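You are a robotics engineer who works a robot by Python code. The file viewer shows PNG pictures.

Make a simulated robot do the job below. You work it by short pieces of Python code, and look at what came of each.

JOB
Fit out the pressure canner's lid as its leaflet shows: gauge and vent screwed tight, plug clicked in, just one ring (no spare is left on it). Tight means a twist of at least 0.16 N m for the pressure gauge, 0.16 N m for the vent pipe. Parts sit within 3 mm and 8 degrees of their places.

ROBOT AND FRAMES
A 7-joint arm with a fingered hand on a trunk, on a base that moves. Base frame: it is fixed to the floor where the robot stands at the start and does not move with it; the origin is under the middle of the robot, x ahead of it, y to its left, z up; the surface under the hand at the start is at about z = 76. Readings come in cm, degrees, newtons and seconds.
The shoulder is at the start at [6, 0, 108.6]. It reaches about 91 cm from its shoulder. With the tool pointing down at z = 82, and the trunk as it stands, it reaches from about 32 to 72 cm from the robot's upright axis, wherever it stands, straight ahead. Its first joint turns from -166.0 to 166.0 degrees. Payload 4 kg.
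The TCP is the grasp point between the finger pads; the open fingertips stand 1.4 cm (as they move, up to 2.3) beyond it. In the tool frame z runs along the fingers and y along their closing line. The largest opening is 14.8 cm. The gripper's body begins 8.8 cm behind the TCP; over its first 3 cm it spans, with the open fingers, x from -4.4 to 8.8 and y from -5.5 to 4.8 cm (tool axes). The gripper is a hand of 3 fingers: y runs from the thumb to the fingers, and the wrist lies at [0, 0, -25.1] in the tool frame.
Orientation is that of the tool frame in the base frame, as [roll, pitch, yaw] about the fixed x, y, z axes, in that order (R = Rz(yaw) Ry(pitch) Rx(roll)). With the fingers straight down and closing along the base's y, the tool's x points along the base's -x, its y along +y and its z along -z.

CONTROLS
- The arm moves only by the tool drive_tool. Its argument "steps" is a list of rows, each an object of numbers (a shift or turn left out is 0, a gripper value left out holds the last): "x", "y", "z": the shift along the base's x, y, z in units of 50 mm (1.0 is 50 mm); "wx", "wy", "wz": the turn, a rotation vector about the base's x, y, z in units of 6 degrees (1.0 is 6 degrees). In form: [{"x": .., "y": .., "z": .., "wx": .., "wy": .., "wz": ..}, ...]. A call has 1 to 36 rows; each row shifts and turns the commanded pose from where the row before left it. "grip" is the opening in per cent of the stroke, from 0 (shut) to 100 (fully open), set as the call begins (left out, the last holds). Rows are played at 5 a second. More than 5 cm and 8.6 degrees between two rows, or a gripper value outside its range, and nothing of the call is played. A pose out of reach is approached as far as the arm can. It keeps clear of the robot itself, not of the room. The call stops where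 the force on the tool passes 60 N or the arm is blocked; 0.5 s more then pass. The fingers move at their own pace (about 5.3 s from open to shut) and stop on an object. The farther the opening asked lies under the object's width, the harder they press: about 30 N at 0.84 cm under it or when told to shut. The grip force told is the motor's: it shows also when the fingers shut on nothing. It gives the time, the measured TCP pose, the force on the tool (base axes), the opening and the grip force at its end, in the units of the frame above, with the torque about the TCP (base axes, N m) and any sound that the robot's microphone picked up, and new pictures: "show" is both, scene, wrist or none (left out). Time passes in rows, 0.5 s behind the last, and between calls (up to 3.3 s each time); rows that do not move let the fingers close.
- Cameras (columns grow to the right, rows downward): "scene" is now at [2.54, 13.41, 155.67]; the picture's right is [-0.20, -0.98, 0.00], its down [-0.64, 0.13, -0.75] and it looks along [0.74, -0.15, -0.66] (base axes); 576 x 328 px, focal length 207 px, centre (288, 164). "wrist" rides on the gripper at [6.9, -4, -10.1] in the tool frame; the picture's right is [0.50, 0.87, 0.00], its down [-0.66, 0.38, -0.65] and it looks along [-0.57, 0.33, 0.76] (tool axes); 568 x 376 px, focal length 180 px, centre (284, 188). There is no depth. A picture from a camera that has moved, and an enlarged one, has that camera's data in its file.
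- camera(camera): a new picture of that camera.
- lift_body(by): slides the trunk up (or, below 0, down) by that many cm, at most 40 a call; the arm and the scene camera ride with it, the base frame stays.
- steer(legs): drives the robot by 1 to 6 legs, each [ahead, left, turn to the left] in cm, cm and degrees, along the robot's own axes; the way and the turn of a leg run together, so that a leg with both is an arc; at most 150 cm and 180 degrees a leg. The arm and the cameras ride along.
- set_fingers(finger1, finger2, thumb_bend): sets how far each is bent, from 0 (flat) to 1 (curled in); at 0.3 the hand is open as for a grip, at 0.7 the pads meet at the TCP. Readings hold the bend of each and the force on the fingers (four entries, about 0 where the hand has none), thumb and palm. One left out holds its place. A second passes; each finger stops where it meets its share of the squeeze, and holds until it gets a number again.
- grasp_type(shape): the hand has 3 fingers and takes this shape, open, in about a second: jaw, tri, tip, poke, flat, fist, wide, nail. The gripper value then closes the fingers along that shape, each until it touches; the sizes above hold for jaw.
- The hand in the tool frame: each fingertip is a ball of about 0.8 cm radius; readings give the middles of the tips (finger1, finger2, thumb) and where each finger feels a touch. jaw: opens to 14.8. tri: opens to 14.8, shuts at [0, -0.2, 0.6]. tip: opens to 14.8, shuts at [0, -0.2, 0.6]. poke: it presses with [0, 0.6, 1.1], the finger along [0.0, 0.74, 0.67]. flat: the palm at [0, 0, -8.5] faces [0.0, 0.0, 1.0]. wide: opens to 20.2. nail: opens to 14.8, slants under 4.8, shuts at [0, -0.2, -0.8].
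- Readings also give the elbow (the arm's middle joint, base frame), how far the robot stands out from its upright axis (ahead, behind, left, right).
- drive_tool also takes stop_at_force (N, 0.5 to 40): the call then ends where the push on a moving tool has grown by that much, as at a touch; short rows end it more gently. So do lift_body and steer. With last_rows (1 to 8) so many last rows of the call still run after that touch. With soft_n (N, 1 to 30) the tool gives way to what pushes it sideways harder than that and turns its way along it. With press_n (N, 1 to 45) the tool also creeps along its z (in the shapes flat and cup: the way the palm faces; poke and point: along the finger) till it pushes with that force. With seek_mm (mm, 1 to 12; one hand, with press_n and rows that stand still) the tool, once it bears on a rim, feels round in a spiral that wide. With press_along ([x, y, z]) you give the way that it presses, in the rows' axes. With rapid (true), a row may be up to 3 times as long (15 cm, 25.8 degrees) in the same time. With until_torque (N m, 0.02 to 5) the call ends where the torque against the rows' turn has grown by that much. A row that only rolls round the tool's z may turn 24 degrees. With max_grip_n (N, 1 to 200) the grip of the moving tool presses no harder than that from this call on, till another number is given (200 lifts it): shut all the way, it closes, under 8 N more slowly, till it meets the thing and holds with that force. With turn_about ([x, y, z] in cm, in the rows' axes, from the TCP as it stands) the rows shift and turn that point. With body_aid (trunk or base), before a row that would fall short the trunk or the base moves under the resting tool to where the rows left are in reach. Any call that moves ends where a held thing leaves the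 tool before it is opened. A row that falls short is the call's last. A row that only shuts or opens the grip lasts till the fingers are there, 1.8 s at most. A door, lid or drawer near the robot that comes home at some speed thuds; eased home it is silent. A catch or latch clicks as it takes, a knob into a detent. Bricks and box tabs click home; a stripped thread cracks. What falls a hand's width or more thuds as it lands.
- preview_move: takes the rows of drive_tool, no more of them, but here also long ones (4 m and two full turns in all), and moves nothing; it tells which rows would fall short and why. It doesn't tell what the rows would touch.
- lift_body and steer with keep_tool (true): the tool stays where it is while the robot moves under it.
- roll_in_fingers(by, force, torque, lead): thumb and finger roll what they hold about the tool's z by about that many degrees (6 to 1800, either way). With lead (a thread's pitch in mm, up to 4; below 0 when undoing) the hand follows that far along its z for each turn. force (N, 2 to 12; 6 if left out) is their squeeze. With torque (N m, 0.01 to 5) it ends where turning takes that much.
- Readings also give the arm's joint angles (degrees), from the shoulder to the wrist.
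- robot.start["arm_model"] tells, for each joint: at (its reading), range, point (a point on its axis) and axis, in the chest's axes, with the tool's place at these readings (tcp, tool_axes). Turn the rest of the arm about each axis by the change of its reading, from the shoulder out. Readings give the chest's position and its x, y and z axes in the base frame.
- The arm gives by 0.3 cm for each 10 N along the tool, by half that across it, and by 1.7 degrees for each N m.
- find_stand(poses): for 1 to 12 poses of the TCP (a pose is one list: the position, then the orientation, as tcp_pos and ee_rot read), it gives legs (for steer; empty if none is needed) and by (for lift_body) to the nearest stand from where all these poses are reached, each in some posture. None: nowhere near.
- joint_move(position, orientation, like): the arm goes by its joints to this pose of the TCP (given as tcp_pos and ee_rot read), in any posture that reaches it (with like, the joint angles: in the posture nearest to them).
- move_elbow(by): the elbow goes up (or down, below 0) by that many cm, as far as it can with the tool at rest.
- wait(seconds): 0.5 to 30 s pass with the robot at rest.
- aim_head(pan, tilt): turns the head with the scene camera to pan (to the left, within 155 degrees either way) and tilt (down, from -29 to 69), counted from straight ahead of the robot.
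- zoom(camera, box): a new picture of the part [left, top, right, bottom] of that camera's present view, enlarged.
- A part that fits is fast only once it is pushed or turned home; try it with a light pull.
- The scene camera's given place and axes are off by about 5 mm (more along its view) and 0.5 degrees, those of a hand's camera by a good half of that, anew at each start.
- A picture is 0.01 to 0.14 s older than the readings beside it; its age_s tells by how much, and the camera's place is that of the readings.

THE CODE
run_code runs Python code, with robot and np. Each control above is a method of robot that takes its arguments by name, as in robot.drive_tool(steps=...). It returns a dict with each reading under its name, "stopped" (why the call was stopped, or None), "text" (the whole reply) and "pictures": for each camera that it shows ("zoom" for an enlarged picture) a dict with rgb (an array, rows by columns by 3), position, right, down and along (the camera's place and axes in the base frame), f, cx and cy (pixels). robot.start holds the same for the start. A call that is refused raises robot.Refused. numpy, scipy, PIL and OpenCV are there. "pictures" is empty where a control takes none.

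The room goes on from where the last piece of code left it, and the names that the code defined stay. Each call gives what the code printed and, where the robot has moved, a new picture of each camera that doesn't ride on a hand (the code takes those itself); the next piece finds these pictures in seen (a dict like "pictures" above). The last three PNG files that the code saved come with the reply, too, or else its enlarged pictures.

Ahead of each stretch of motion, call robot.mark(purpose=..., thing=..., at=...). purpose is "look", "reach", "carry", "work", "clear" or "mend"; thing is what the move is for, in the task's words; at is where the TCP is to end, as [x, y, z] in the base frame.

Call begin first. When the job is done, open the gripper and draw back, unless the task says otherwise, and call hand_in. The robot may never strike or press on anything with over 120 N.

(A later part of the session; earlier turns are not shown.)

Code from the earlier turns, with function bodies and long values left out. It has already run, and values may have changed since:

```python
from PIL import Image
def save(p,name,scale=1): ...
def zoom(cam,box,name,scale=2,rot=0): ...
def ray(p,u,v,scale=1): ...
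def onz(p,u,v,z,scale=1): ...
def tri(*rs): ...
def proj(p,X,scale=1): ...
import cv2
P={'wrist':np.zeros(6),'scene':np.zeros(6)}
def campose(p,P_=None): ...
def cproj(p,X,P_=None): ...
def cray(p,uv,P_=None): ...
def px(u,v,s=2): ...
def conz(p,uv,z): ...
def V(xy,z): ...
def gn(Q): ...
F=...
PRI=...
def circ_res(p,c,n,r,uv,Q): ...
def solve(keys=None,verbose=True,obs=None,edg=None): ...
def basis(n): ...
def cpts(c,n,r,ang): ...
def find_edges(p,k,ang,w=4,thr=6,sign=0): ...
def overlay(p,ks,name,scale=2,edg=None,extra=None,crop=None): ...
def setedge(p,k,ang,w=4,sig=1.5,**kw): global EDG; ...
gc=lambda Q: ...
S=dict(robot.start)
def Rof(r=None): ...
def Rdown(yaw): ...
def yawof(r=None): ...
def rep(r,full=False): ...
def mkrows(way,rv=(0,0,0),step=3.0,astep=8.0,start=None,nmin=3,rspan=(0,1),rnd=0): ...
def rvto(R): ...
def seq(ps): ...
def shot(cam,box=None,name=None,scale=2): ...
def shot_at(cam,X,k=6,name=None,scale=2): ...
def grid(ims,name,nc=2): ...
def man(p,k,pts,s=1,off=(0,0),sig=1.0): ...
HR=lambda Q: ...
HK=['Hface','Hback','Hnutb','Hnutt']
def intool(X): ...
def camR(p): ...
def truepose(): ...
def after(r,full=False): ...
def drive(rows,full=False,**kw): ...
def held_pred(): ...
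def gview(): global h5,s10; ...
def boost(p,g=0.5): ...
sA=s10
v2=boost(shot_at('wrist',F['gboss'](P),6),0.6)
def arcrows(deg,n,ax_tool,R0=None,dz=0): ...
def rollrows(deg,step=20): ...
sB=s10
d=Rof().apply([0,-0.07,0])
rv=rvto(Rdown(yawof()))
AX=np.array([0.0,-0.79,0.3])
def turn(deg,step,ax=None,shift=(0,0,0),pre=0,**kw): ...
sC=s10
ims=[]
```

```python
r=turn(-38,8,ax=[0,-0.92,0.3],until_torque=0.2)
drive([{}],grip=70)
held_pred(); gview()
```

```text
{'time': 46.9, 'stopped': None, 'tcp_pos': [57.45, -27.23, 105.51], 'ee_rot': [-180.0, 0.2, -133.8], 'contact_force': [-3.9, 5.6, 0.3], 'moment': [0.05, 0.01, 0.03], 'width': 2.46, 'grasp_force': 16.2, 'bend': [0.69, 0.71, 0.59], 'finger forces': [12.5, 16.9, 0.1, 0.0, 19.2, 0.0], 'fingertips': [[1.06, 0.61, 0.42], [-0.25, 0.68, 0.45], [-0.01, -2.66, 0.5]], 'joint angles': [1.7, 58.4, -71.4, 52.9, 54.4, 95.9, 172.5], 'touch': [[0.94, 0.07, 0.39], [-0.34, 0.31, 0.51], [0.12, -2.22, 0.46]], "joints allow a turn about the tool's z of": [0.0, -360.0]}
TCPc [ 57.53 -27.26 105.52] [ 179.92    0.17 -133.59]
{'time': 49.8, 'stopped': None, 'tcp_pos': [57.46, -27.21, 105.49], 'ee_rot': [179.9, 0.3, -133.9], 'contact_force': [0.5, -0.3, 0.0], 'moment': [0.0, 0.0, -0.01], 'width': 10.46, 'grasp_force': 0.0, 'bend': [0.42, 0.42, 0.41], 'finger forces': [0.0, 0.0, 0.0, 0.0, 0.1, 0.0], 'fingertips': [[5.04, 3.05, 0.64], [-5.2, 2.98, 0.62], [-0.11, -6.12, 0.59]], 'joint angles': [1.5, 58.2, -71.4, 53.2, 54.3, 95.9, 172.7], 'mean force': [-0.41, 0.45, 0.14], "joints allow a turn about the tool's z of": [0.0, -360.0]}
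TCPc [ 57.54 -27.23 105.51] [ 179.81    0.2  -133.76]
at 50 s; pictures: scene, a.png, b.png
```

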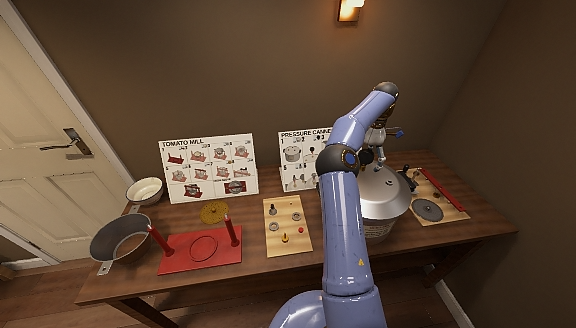

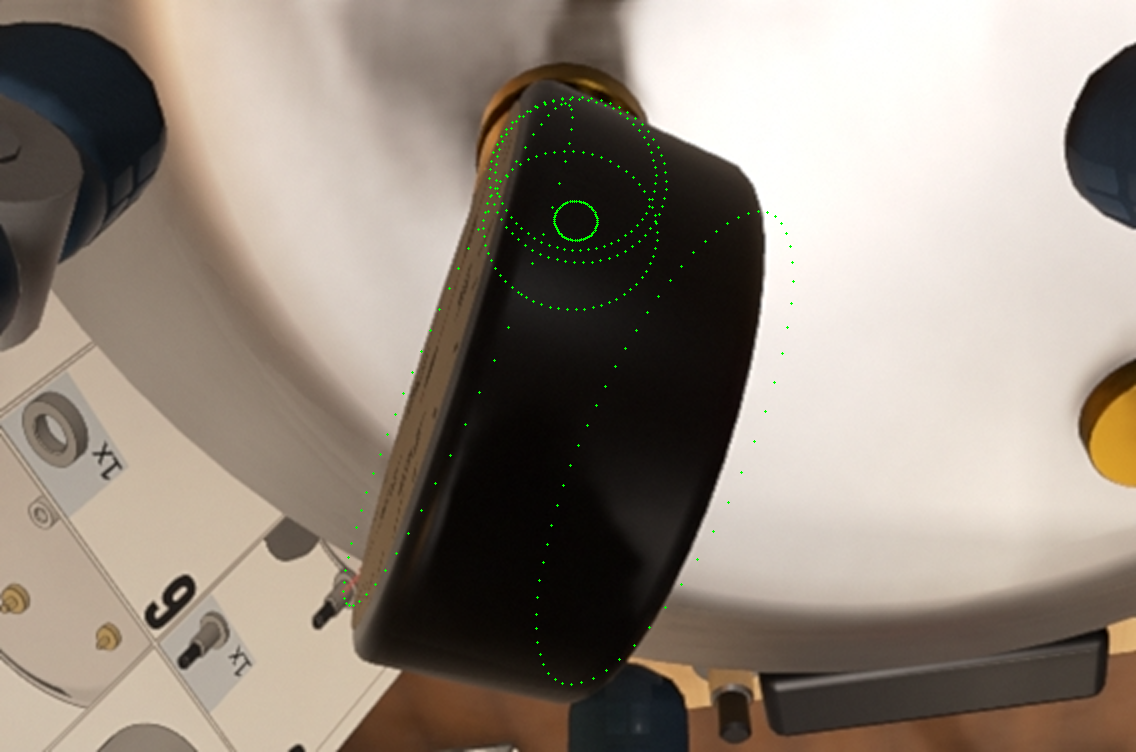

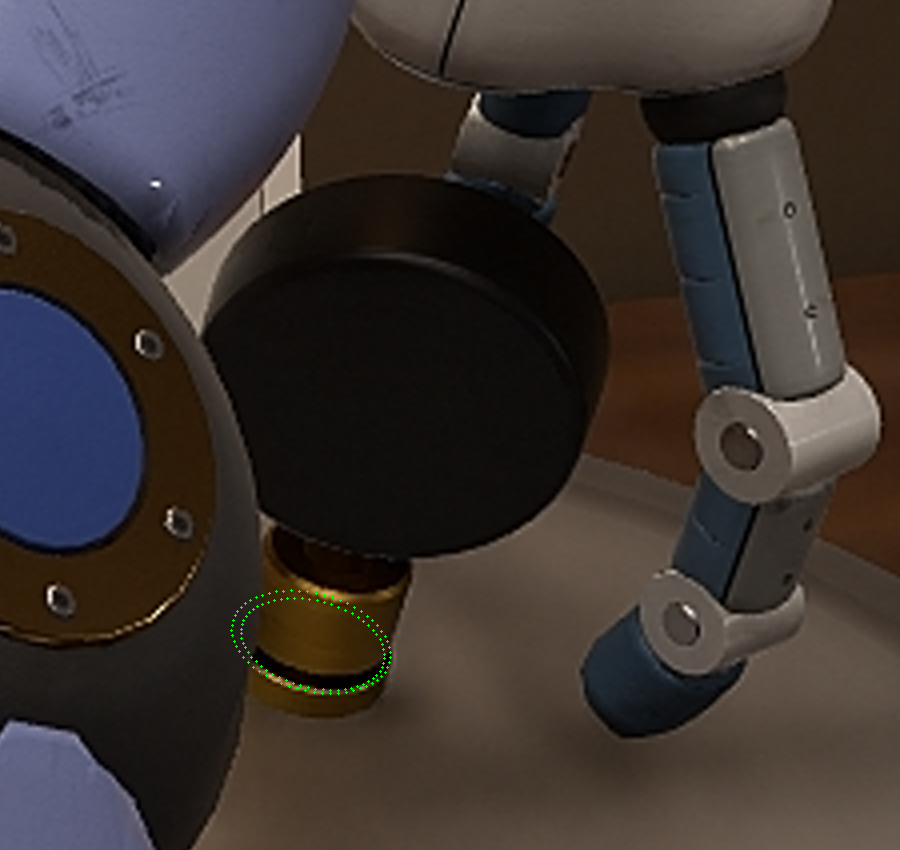

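```python
def mk(p,k,pts,s=2,off=(0,0),sig=1.): return (p,k,np.array([px(u-off[0],v-off[1],s) for u,v in pts]),sig)
PRI['hgr']=(np.array([0,0,P['hgr'][2]]),np.array([.15,.15,30]))
E=[mk(h5,'Hface',[(526,106),(517,160),(487,265),(455,368),(420,475),(385,565),(360,620),(362,570),(393,440),(437,312),(480,190),(505,130)]),
   mk(h5,'Hback',[(764,230),(760,300),(740,400),(715,490),(690,555),(660,610),(625,665)]),
   mk(h5,'gbossc',[(481,160),(492,118),(520,88),(590,80),(620,97),(640,120)],sig=1e3)]
solve(['hg','hgr'],obs=[],edg=E)
E=[(h5,'Hface',find_edges(h5,'Hface',np.arange(0,360,8),2),1.),(h5,'Hback',find_edges(h5,'Hback',np.arange(-60,41,5),2.5,sign=1),1.)]
solve(['hg','hgr'],obs=[],edg=E)
print('dial in tool',intool(P['hg'])); x=HR(P).apply([1,0,0]); dyaw=(np.degrees(np.arctan2(x[1],x[0]))+90-yawof()+180)%360-180; print('lag',dyaw)
overlay(h5,HK,'a.png',edg=E)
```

```text
cost 5.3
hg [ 58.25 -27.89 105.39] +- [0.02 0.03 0.04]
hgr [0.1  0.13 2.67] +- [0.14 0.13 0.27]
cost 3.1
hg [ 58.25 -27.9  105.38] +- [0.02 0.04 0.03]
hgr [0.02 0.02 2.87] +- [0.14 0.14 0.19]
dial in tool [-0.   -0.98  0.12]
lag 7.122294999839852
at 50 s; pictures: a.png
```

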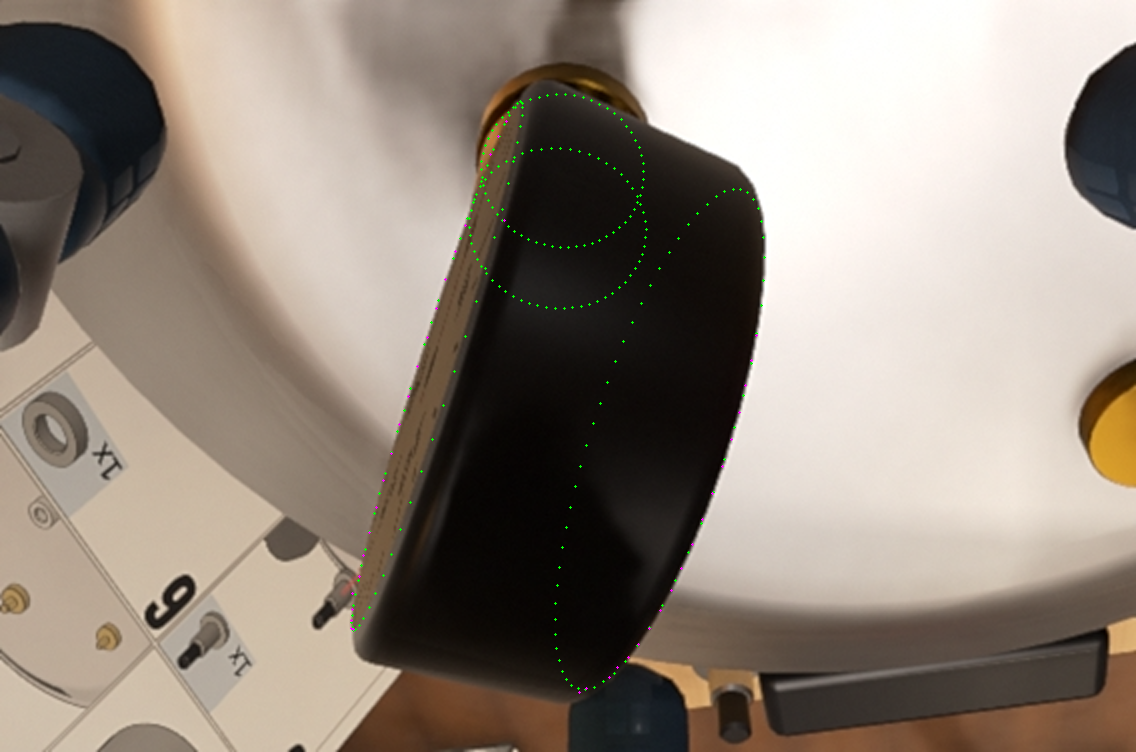

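```python
AX=np.array([0,-0.70,0.5])
tg=P['hg']-Rdown(yawof()+dyaw).apply(AX); d=tg-S['tcp_pos']; print(d)
rows=rollrows(360+dyaw); n=len(rows)
for r_ in rows: r_.update(x=d[0]/5/n,y=d[1]/5/n,z=d[2]/5/n)
t=robot.preview_move(steps=rows)['text']; print(t)
if t.startswith('every'):
    drive(rows)
    drive([{}]*14,grip=18,max_grip_n=20)
    held_pred(); gview()
```

```text
[ 0.15 -0.26  0.37]
every row is in reach
fingertips at the last pose, as now bent (base frame): [[52.4, -29.9, 105.3], [58.5, -21.6, 105.3], [62.9, -31.2, 105.3]]
{'time': 54.5, 'stopped': None, 'tcp_pos': [57.97, -27.52, 105.83], 'ee_rot': [179.8, 0.2, -126.3], 'contact_force': [0.4, -0.6, -0.4], 'moment': [0.03, -0.01, -0.01], 'width': 10.4, 'grasp_force': 0.1, 'bend': [0.42, 0.42, 0.41], 'finger forces': [0.1, 0.1, 0.1, 0.1, 0.0, 0.0], 'fingertips': [[5.04, 3.05, 0.64], [-5.2, 2.98, 0.62], [0.0, -6.05, 0.59]], 'joint angles': [26.2, 44.7, -4.2, 50.1, 3.1, 85.4, -173.1], "joints allow a turn about the tool's z of": [360.0, 0.0]}
TCPc [ 57.97 -27.32 105.99] [ 179.95    0.17 -126.31]
{'time': 58.8, 'stopped': None, 'tcp_pos': [57.76, -27.4, 105.91], 'ee_rot': [179.7, 0.3, -126.5], 'contact_force': [-6.8, 5.5, 0.8], 'moment': [-0.01, 0.04, -0.02], 'width': 3.04, 'grasp_force': 13.5, 'bend': [0.69, 0.69, 0.6], 'finger forces': [11.2, 11.1, 0.1, 0.1, 13.1, 0.1], 'fingertips': [[0.87, 1.02, 0.27], [-0.88, 0.97, 0.31], [0.03, -2.34, 0.48]], 'joint angles': [26.1, 44.5, -4.3, 50.6, 3.2, 85.3, -172.9], 'mean force': [-4.5, 3.39, 0.02], 'touch': [[0.94, 0.43, 0.33], [-0.92, 0.43, 0.32], [-0.05, -1.91, 0.51]], "joints allow a turn about the tool's z of": [360.0, 0.0]}
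TCPc [ 57.65 -27.28 105.97] [ 179.78    0.14 -126.53]
at 59 s; pictures: scene, a.png, b.png
```

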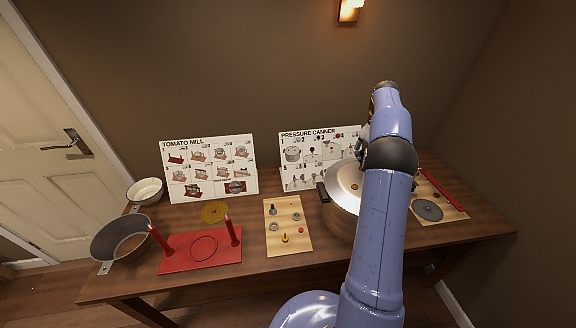

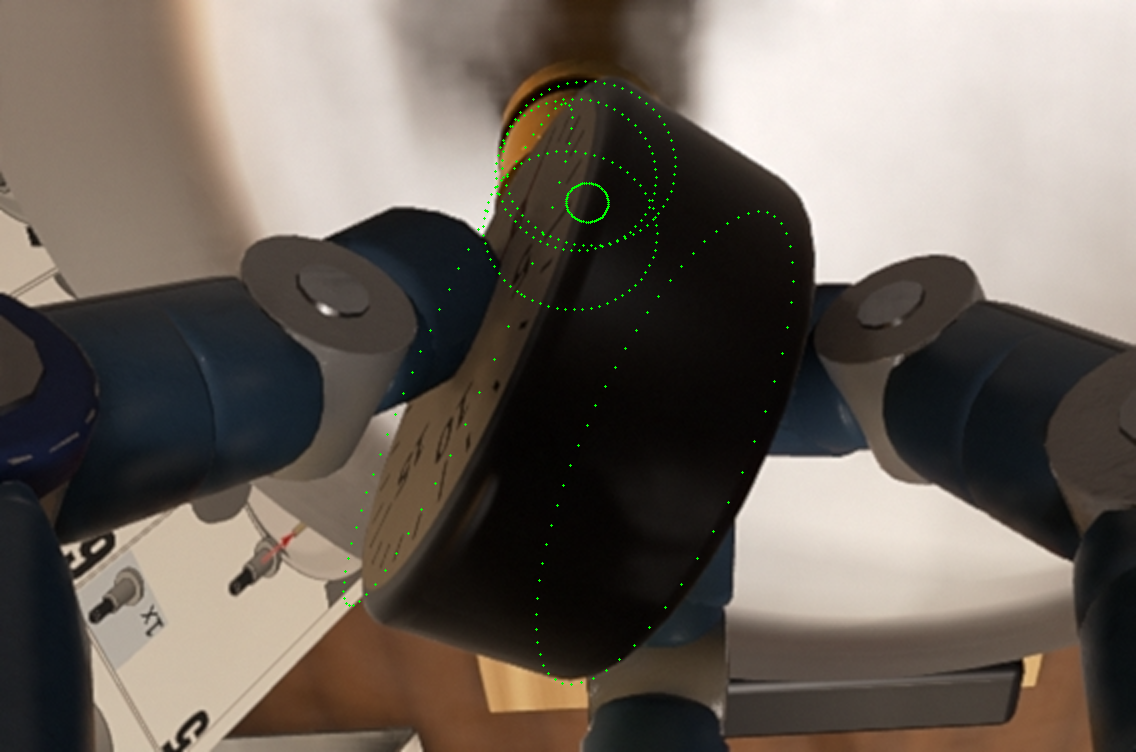

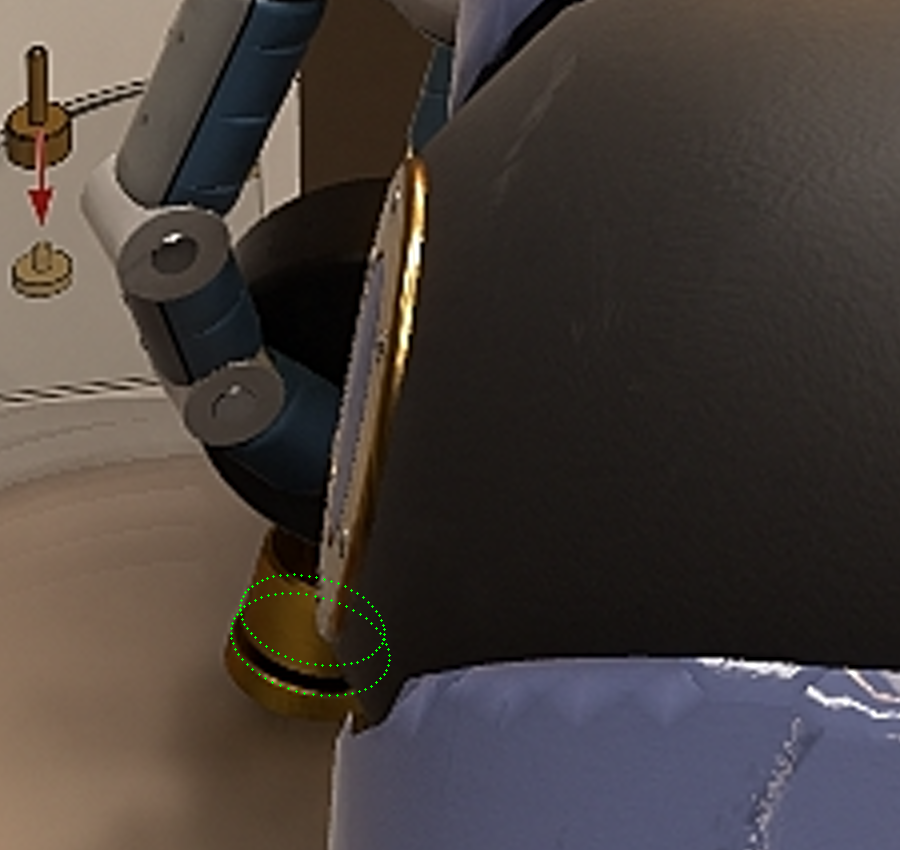

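```python
AX=np.array([0,-0.82,0.5]); d=Rof().apply([0,0.26,0])
rows=[dict(x=d[0]/10,y=d[1]/10,wz=-4/6)]*2+[dict(wz=-10.3/6)]*34
r=drive(rows,turn_about=[float(v) for v in Rof().apply(AX)],press_n=2,until_torque=0.17)
held_pred(); gview()
```

```text
{'time': 66.5, 'stopped': None, 'tcp_pos': [57.55, -27.34, 105.73], 'ee_rot': [179.7, 0.2, -124.8], 'contact_force': [-3.4, 4.1, 2.1], 'moment': [0.0, -0.02, 0.05], 'width': 3.16, 'grasp_force': 18.1, 'bend': [0.69, 0.69, 0.59], 'finger forces': [12.6, 13.2, 0.0, 0.0, 21.0, 0.1], 'fingertips': [[0.97, 0.83, 0.3], [-0.96, 0.92, 0.26], [0.03, -2.58, 0.45]], 'joint angles': [5.7, 52.8, -55.8, 51.9, 41.2, 91.4, 168.6], 'touch': [[0.99, 0.33, 0.41], [-0.9, 0.32, 0.25], [-0.02, -2.16, 0.57]], "joints allow a turn about the tool's z of": [10.0, -360.0]}
TCPc [ 57.68 -27.23 105.79] [ 179.83    0.03 -124.84]
at 67 s; pictures: scene, a.png, b.png
```

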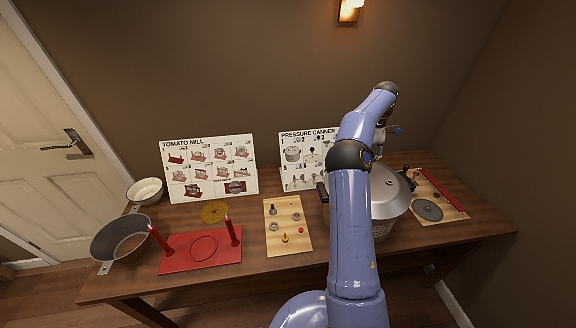

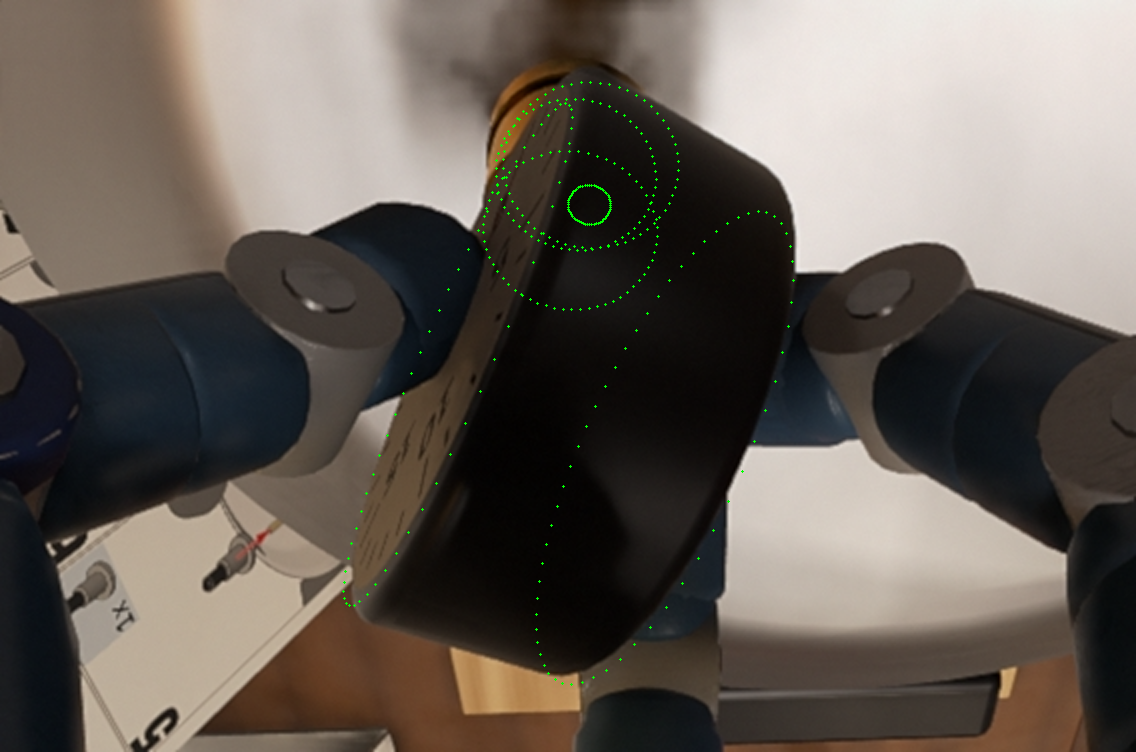

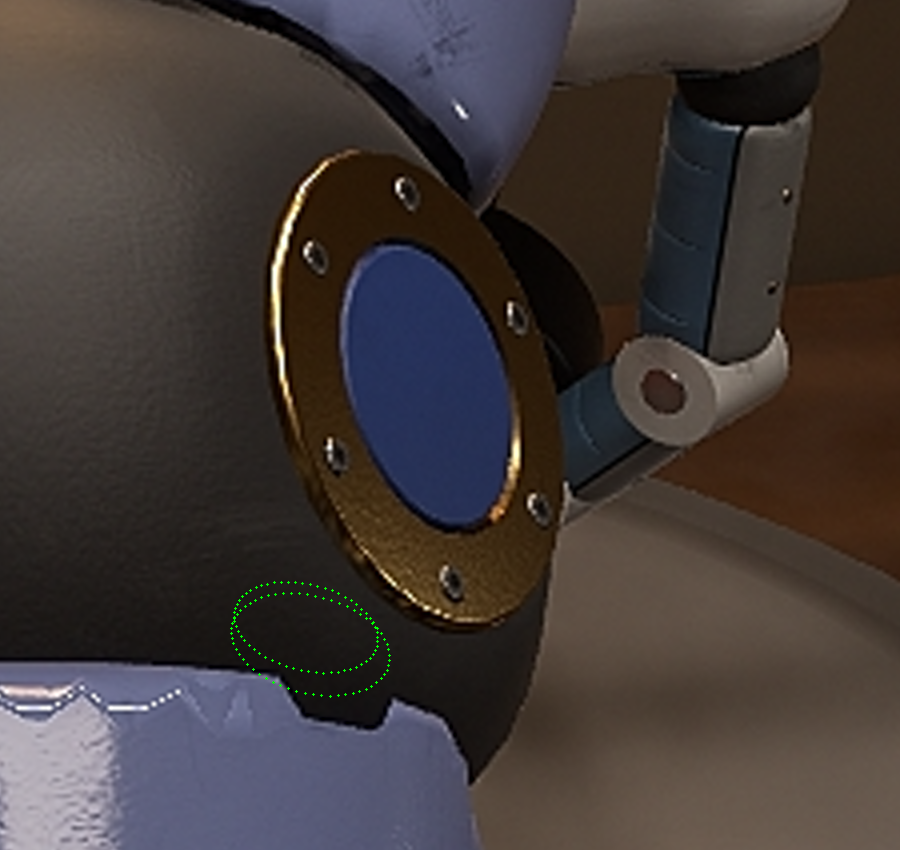

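```python
v5=boost(shot_at('wrist',F['gboss'](P),6),0.6)
ims=[]
for p in (v2,v5):
    u=cproj(p,F['gboss'](P)); x0,y0=int(u[0])-110,int(u[1])-120
    ims.append(cv2.resize(p['rgb'][y0:y0+150,x0:x0+130],None,fx=5,fy=5,interpolation=cv2.INTER_CUBIC))
grid(ims,'a.png',2)
```

```text
at 67 s; pictures: a.png
```

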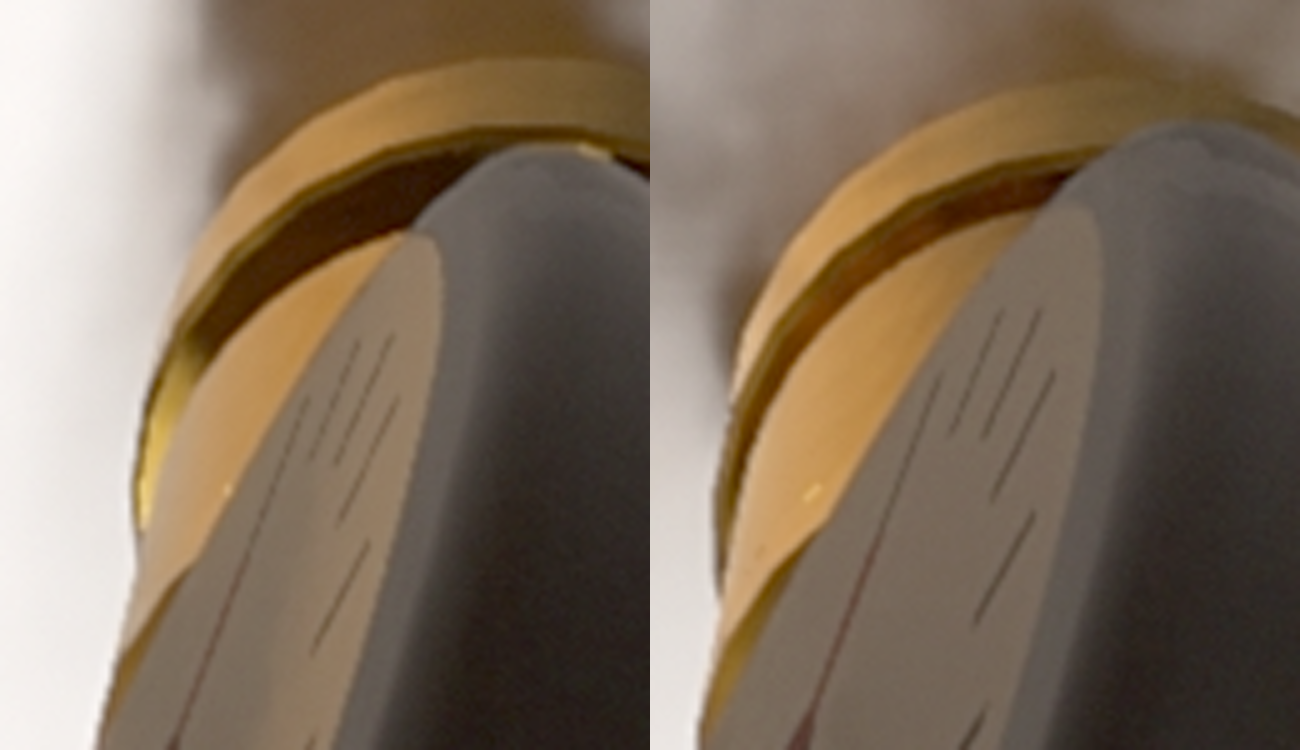

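```python
drive([{}],grip=70)
if S['width']>9.3:
    drive(rollrows(182),turn_about=[float(v) for v in Rof().apply([0,-0.82,0.5])])
    held_pred(); gview()
```

```text
{'time': 69.2, 'stopped': None, 'tcp_pos': [57.57, -27.32, 105.71], 'ee_rot': [179.9, 0.0, -125.1], 'contact_force': [0.3, -0.3, 0.2], 'moment': [0.0, 0.02, 0.03], 'width': 10.33, 'grasp_force': 0.0, 'bend': [0.42, 0.42, 0.42], 'finger forces': [0.0, 0.0, 0.0, 0.1, 0.0, 0.1], 'fingertips': [[5.08, 3.01, 0.63], [-5.12, 3.0, 0.61], [0.07, -6.14, 0.67]], 'joint angles': [5.5, 52.6, -55.8, 52.2, 41.2, 91.3, 168.8], 'mean force': [-0.5, 0.22, 0.33], "joints allow a turn about the tool's z of": [10.0, -360.0]}
TCPc [ 57.64 -27.11 105.72] [ 179.85    0.07 -125.17]
Traceback (most recent call last):
  File "code37", line 4, in <module>
    drive(rollrows(182),turn_about=[float(v) for v in Rof().apply([0,-0.82,0.5])])
    ~~~~~^^^^^^^^^^^^^^^^^^^^^^^^^^^^^^^^^^^^^^^^^^^^^^^^^^^^^^^^^^^^^^^^^^^^^^^^^
  File "code22", line 9, in drive
    def drive(rows,full=False,**kw): return after(robot.drive_tool(steps=rows,**kw),full)
                                                  ~~~~~~~~~~~~~~~~^^^^^^^^^^^^^^^^^
Refused: row 3 steps farther than a row can; nothing moved
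at 69 s; pictures: scene
```

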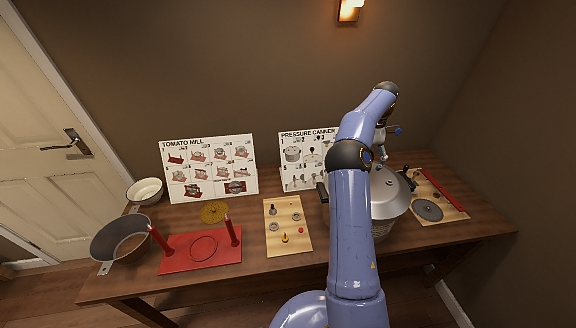

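```python
drive(rollrows(182,12),turn_about=[float(v) for v in Rof().apply([0,-0.82,0.5])])
held_pred(); gview()
p=s10; u=cproj(p,F['gboss'](P)); x0,y0=int(u[0])-30,int(u[1])-40
Image.fromarray(cv2.resize(boost(p,0.6)['rgb'][y0:y0+65,x0:x0+60],None,fx=8,fy=8,interpolation=cv2.INTER_CUBIC)).save('c.png')
```

```text
{'time': 73.3, 'stopped': None, 'tcp_pos': [58.95, -28.42, 105.55], 'ee_rot': [-179.8, 0.0, 57.4], 'contact_force': [-0.4, 0.6, 0.2], 'moment': [0.0, 0.0, 0.0], 'width': 10.36, 'grasp_force': 0.0, 'bend': [0.42, 0.42, 0.42], 'finger forces': [0.0, 0.1, 0.0, 0.0, 0.1, 0.1], 'fingertips': [[5.08, 3.01, 0.63], [-5.21, 2.99, 0.55], [0.02, -5.99, 0.66]], 'joint angles': [19.2, 50.8, -24.5, 41.9, 18.7, 90.3, -2.7], "joints allow a turn about the tool's z of": [180.0, -180.0]}
TCPc [ 59.18 -28.3  105.64] [-179.67   -0.04   57.55]
at 73 s; pictures: scene, a.png, b.png, c.png
```

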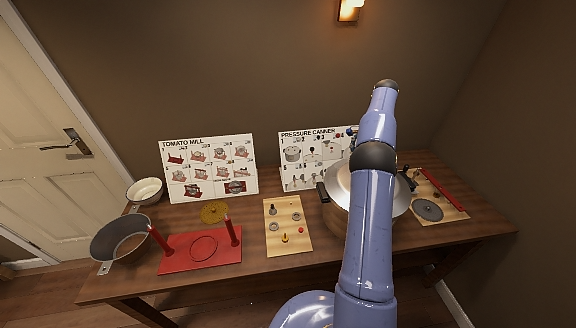

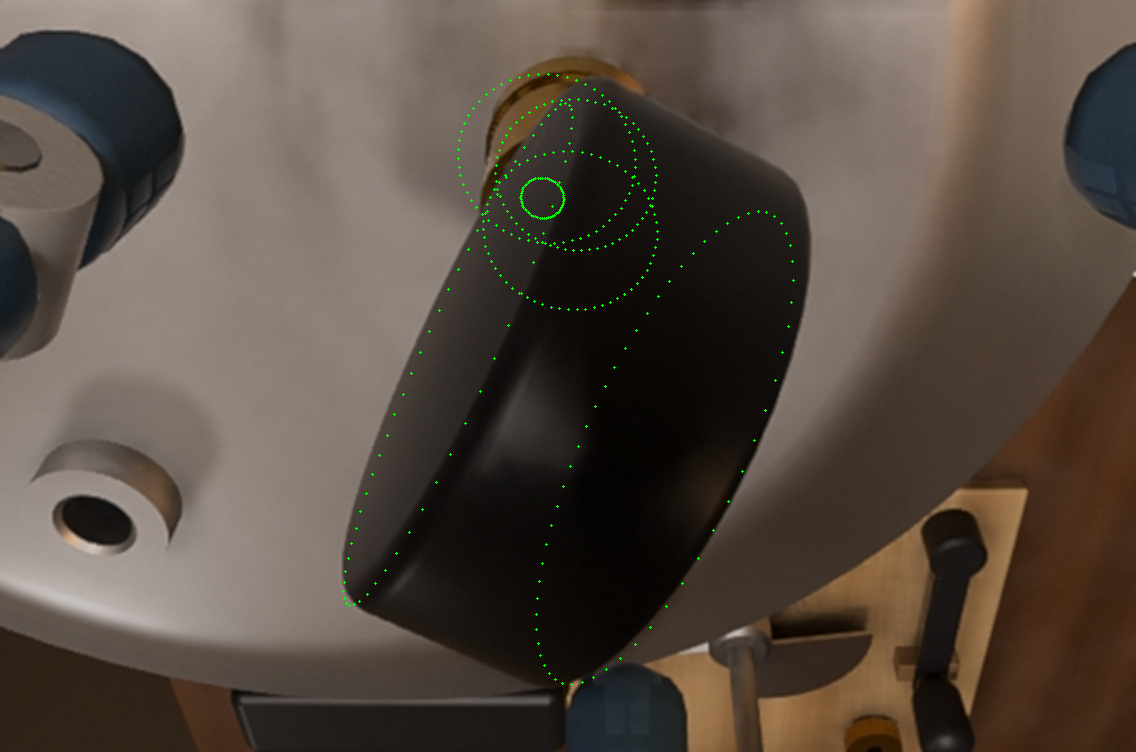

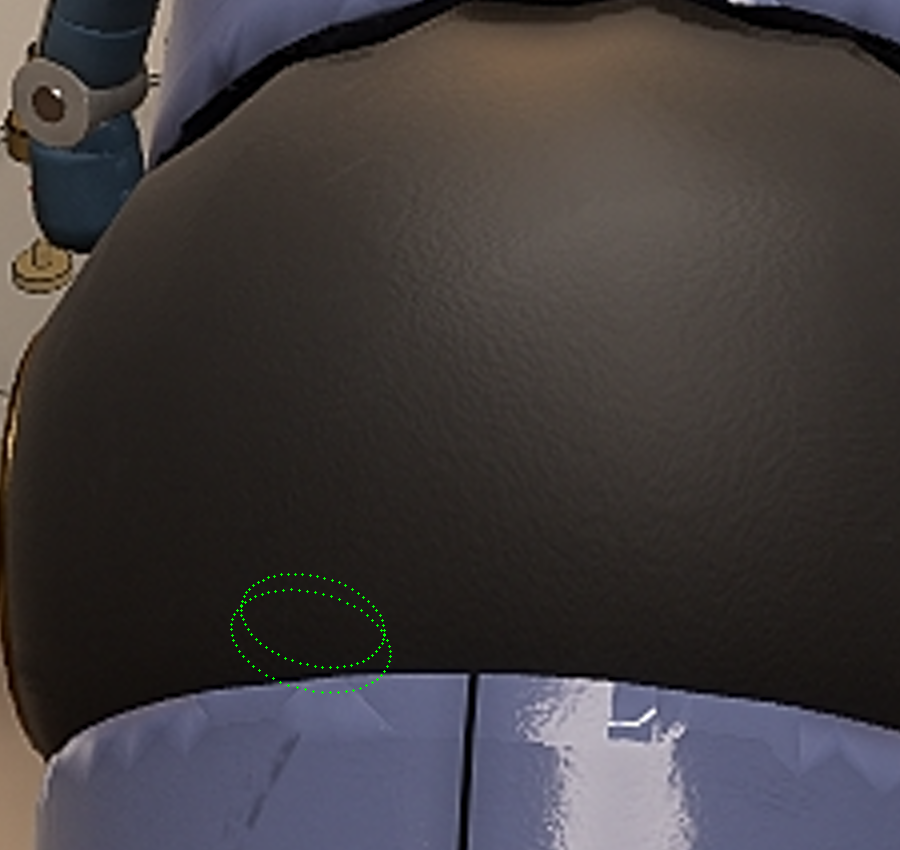

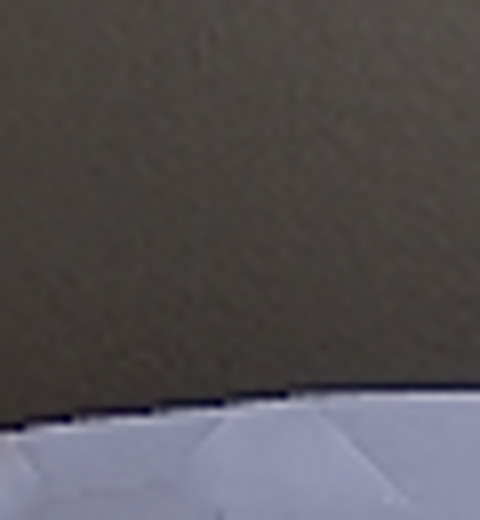

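```python
v6=shot_at('wrist',F['hole'](P),6); v7=shot_at('wrist',F['gboss'](P),6)
d=Rof().apply([0.05,0.08,0])
drive([dict(x=d[0]/10,y=d[1]/10,wz=-0.8/6)]*2+[{}]*14,grip=17,max_grip_n=20)
AX=np.array([0,-0.85,0.5])
r=turn(-170,6,pre=3,until_torque=0.2)
held_pred(); gview()
```

```text
{'time': 76.9, 'stopped': None, 'tcp_pos': [59.28, -28.23, 105.56], 'ee_rot': [-179.6, 0.1, 55.8], 'contact_force': [0.7, -0.3, -0.2], 'moment': [0.02, -0.01, 0.0], 'width': 3.03, 'grasp_force': 17.1, 'bend': [0.7, 0.7, 0.6], 'finger forces': [10.0, 10.1, 0.0, 0.0, 18.9, 0.1], 'fingertips': [[0.78, 0.72, 0.18], [-0.86, 0.75, 0.12], [-0.07, -2.66, 0.55]], 'joint angles': [19.2, 51.0, -24.7, 41.5, 18.9, 90.5, -1.2], 'mean force': [-0.79, 0.46, 0.16], 'touch': [[0.86, 0.2, 0.37], [-0.8, 0.21, 0.3], [-0.01, -2.21, 0.66]], "joints allow a turn about the tool's z of": [180.0, -180.0]}
TCPc [ 59.16 -28.43 105.74] [-179.67    0.02   55.93]
{'time': 83.7, 'stopped': None, 'tcp_pos': [57.45, -27.47, 105.6], 'ee_rot': [179.7, 0.1, -114.2], 'contact_force': [-6.8, 2.1, 0.6], 'moment': [0.06, 0.1, 0.04], 'width': 3.03, 'grasp_force': 18.3, 'bend': [0.7, 0.7, 0.6], 'finger forces': [13.7, 13.5, 0.0, 0.0, 20.2, 0.0], 'fingertips': [[0.9, 0.83, 0.17], [-0.78, 0.74, 0.2], [0.0, -2.65, 0.45]], 'joint angles': [6.7, 51.7, -52.4, 52.2, 38.4, 90.4, 158.7], 'touch': [[0.73, 0.14, 0.37], [-0.81, 0.26, 0.29], [-0.04, -2.02, 0.5]], "joints allow a turn about the tool's z of": [20.0, -350.0]}
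TCPc [ 57.41 -27.24 105.67] [ 179.7     0.02 -114.1 ]
at 84 s; pictures: scene, a.png, b.png
```

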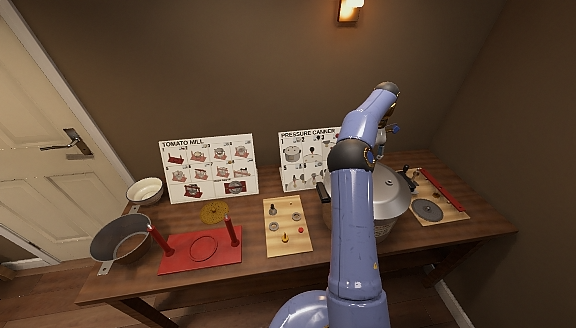

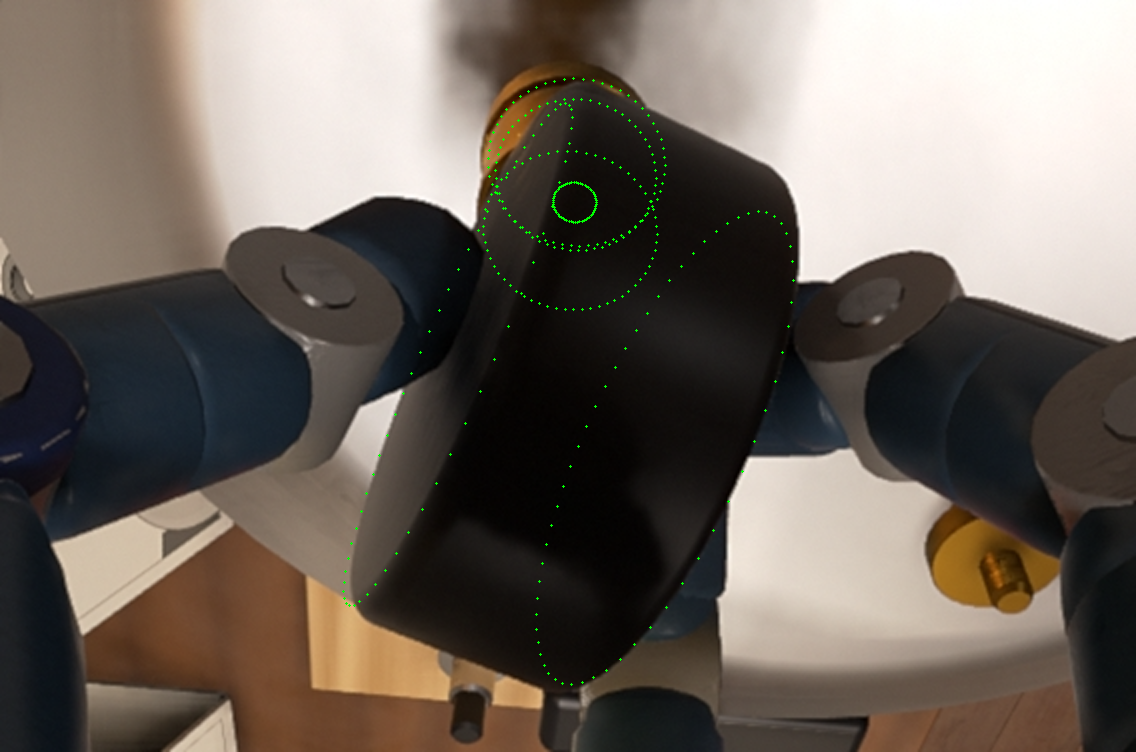

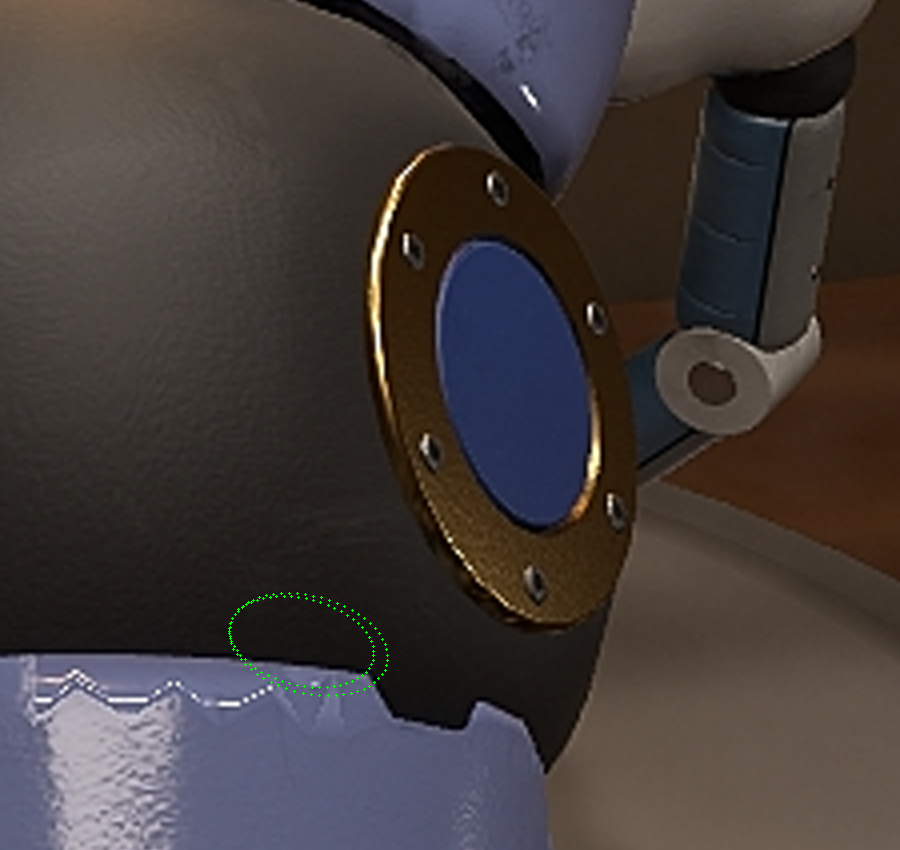

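```python
v8=boost(shot_at('wrist',F['gboss'](P),6),0.6)
ims=[]
for p in (v5,v8):
    u=cproj(p,F['gboss'](P)); x0,y0=int(u[0])-110,int(u[1])-120
    ims.append(cv2.resize(p['rgb'][y0:y0+150,x0:x0+130],None,fx=5,fy=5,interpolation=cv2.INTER_CUBIC))
grid(ims,'a.png',2)
print(robot.preview_move(steps=rollrows(361))['text'])
```

```text
every row is in reach
fingertips at the last pose, as now bent (base frame): [[56.6, -28.1, 105.5], [57.2, -26.5, 105.5], [60.0, -28.6, 105.2]]
at 84 s; pictures: scene, a.png
```

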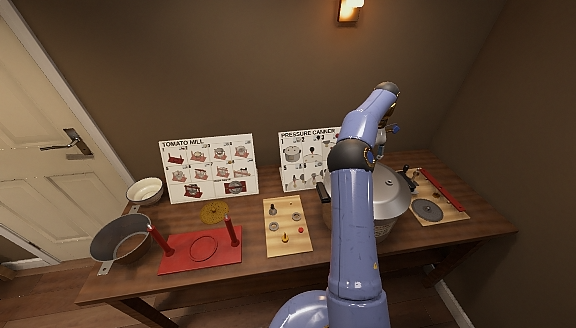

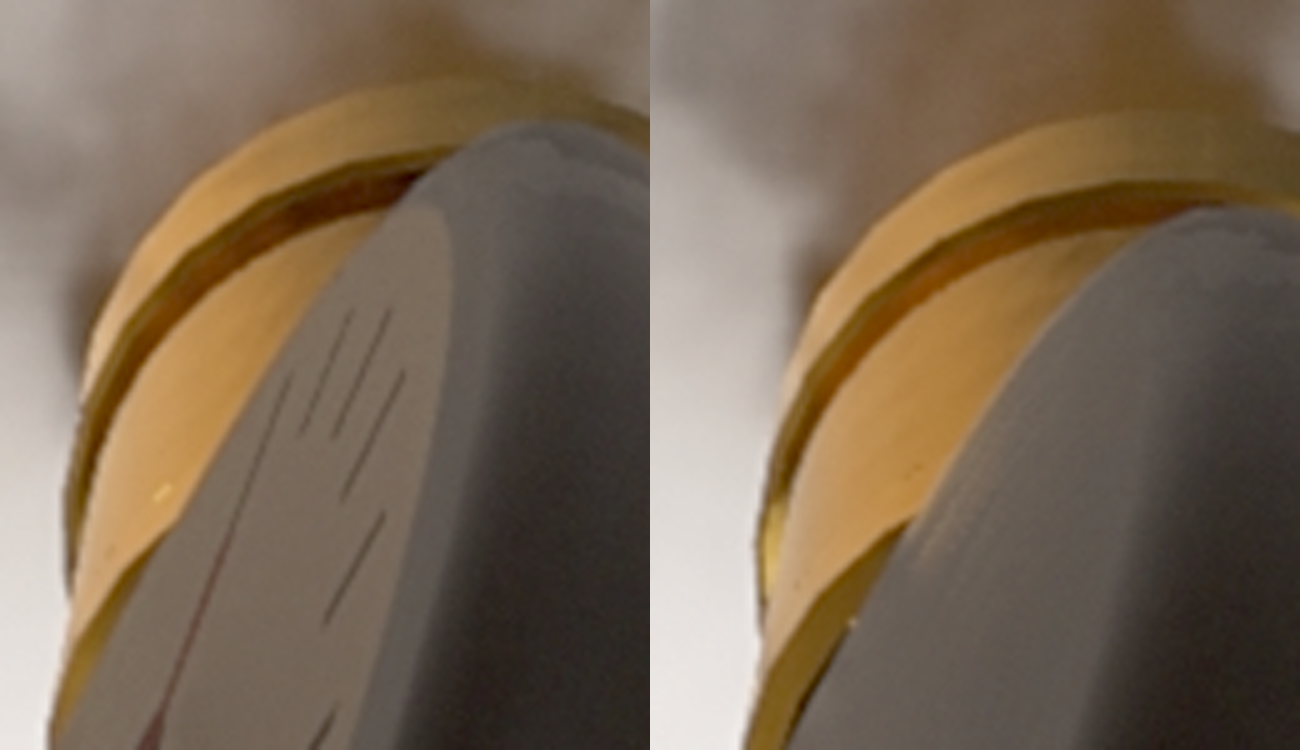

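```python
drive([{}],grip=70)
if S['width']>9.3:
    d=Rof().apply([0,0.16,0]); rows=rollrows(360.5); n=len(rows)
    for r_ in rows: r_.update(x=d[0]/5/n,y=d[1]/5/n)
    drive(rows)
    held_pred(); gview()
    p=s10; u=cproj(p,F['gboss'](P)); x0,y0=int(u[0])-30,int(u[1])-40
    Image.fromarray(cv2.resize(boost(p,0.6)['rgb'][y0:y0+65,x0:x0+60],None,fx=8,fy=8,interpolation=cv2.INTER_CUBIC)).save('c.png')
```

```text
{'time': 86.3, 'stopped': None, 'tcp_pos': [57.43, -27.43, 105.56], 'ee_rot': [179.7, 0.1, -114.3], 'contact_force': [-0.3, -0.2, -0.4], 'moment': [0.04, 0.01, 0.01], 'width': 10.25, 'grasp_force': 0.0, 'bend': [0.42, 0.42, 0.42], 'finger forces': [0.1, 0.0, 0.0, 0.0, 0.0, 0.0], 'fingertips': [[5.08, 2.97, 0.57], [-5.19, 3.07, 0.59], [0.01, -5.95, 0.53]], 'joint angles': [6.5, 51.5, -52.4, 52.6, 38.3, 90.2, 158.6], 'mean force': [-0.61, -0.09, 0.25], "joints allow a turn about the tool's z of": [20.0, -350.0]}
TCPc [ 57.39 -27.21 105.62] [ 179.69    0.02 -114.11]
{'time': 91.0, 'stopped': None, 'tcp_pos': [57.47, -27.55, 105.6], 'ee_rot': [-179.8, 0.1, -113.6], 'contact_force': [0.2, 0.4, 0.6], 'moment': [0.0, -0.01, 0.0], 'width': 10.26, 'grasp_force': 0.1, 'bend': [0.42, 0.42, 0.42], 'finger forces': [0.1, 0.0, 0.0, 0.0, 0.0, 0.1], 'fingertips': [[5.23, 2.93, 0.53], [-5.19, 3.07, 0.59], [0.01, -5.95, 0.53]], 'joint angles': [44.1, 46.8, 35.6, 53.1, -25.1, 86.1, -172.8], "joints allow a turn about the tool's z of": [360.0, 0.0]}
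TCPc [ 57.51 -27.33 105.81] [-179.78    0.08 -113.53]
at 91 s; pictures: scene, a.png, b.png, c.png
```

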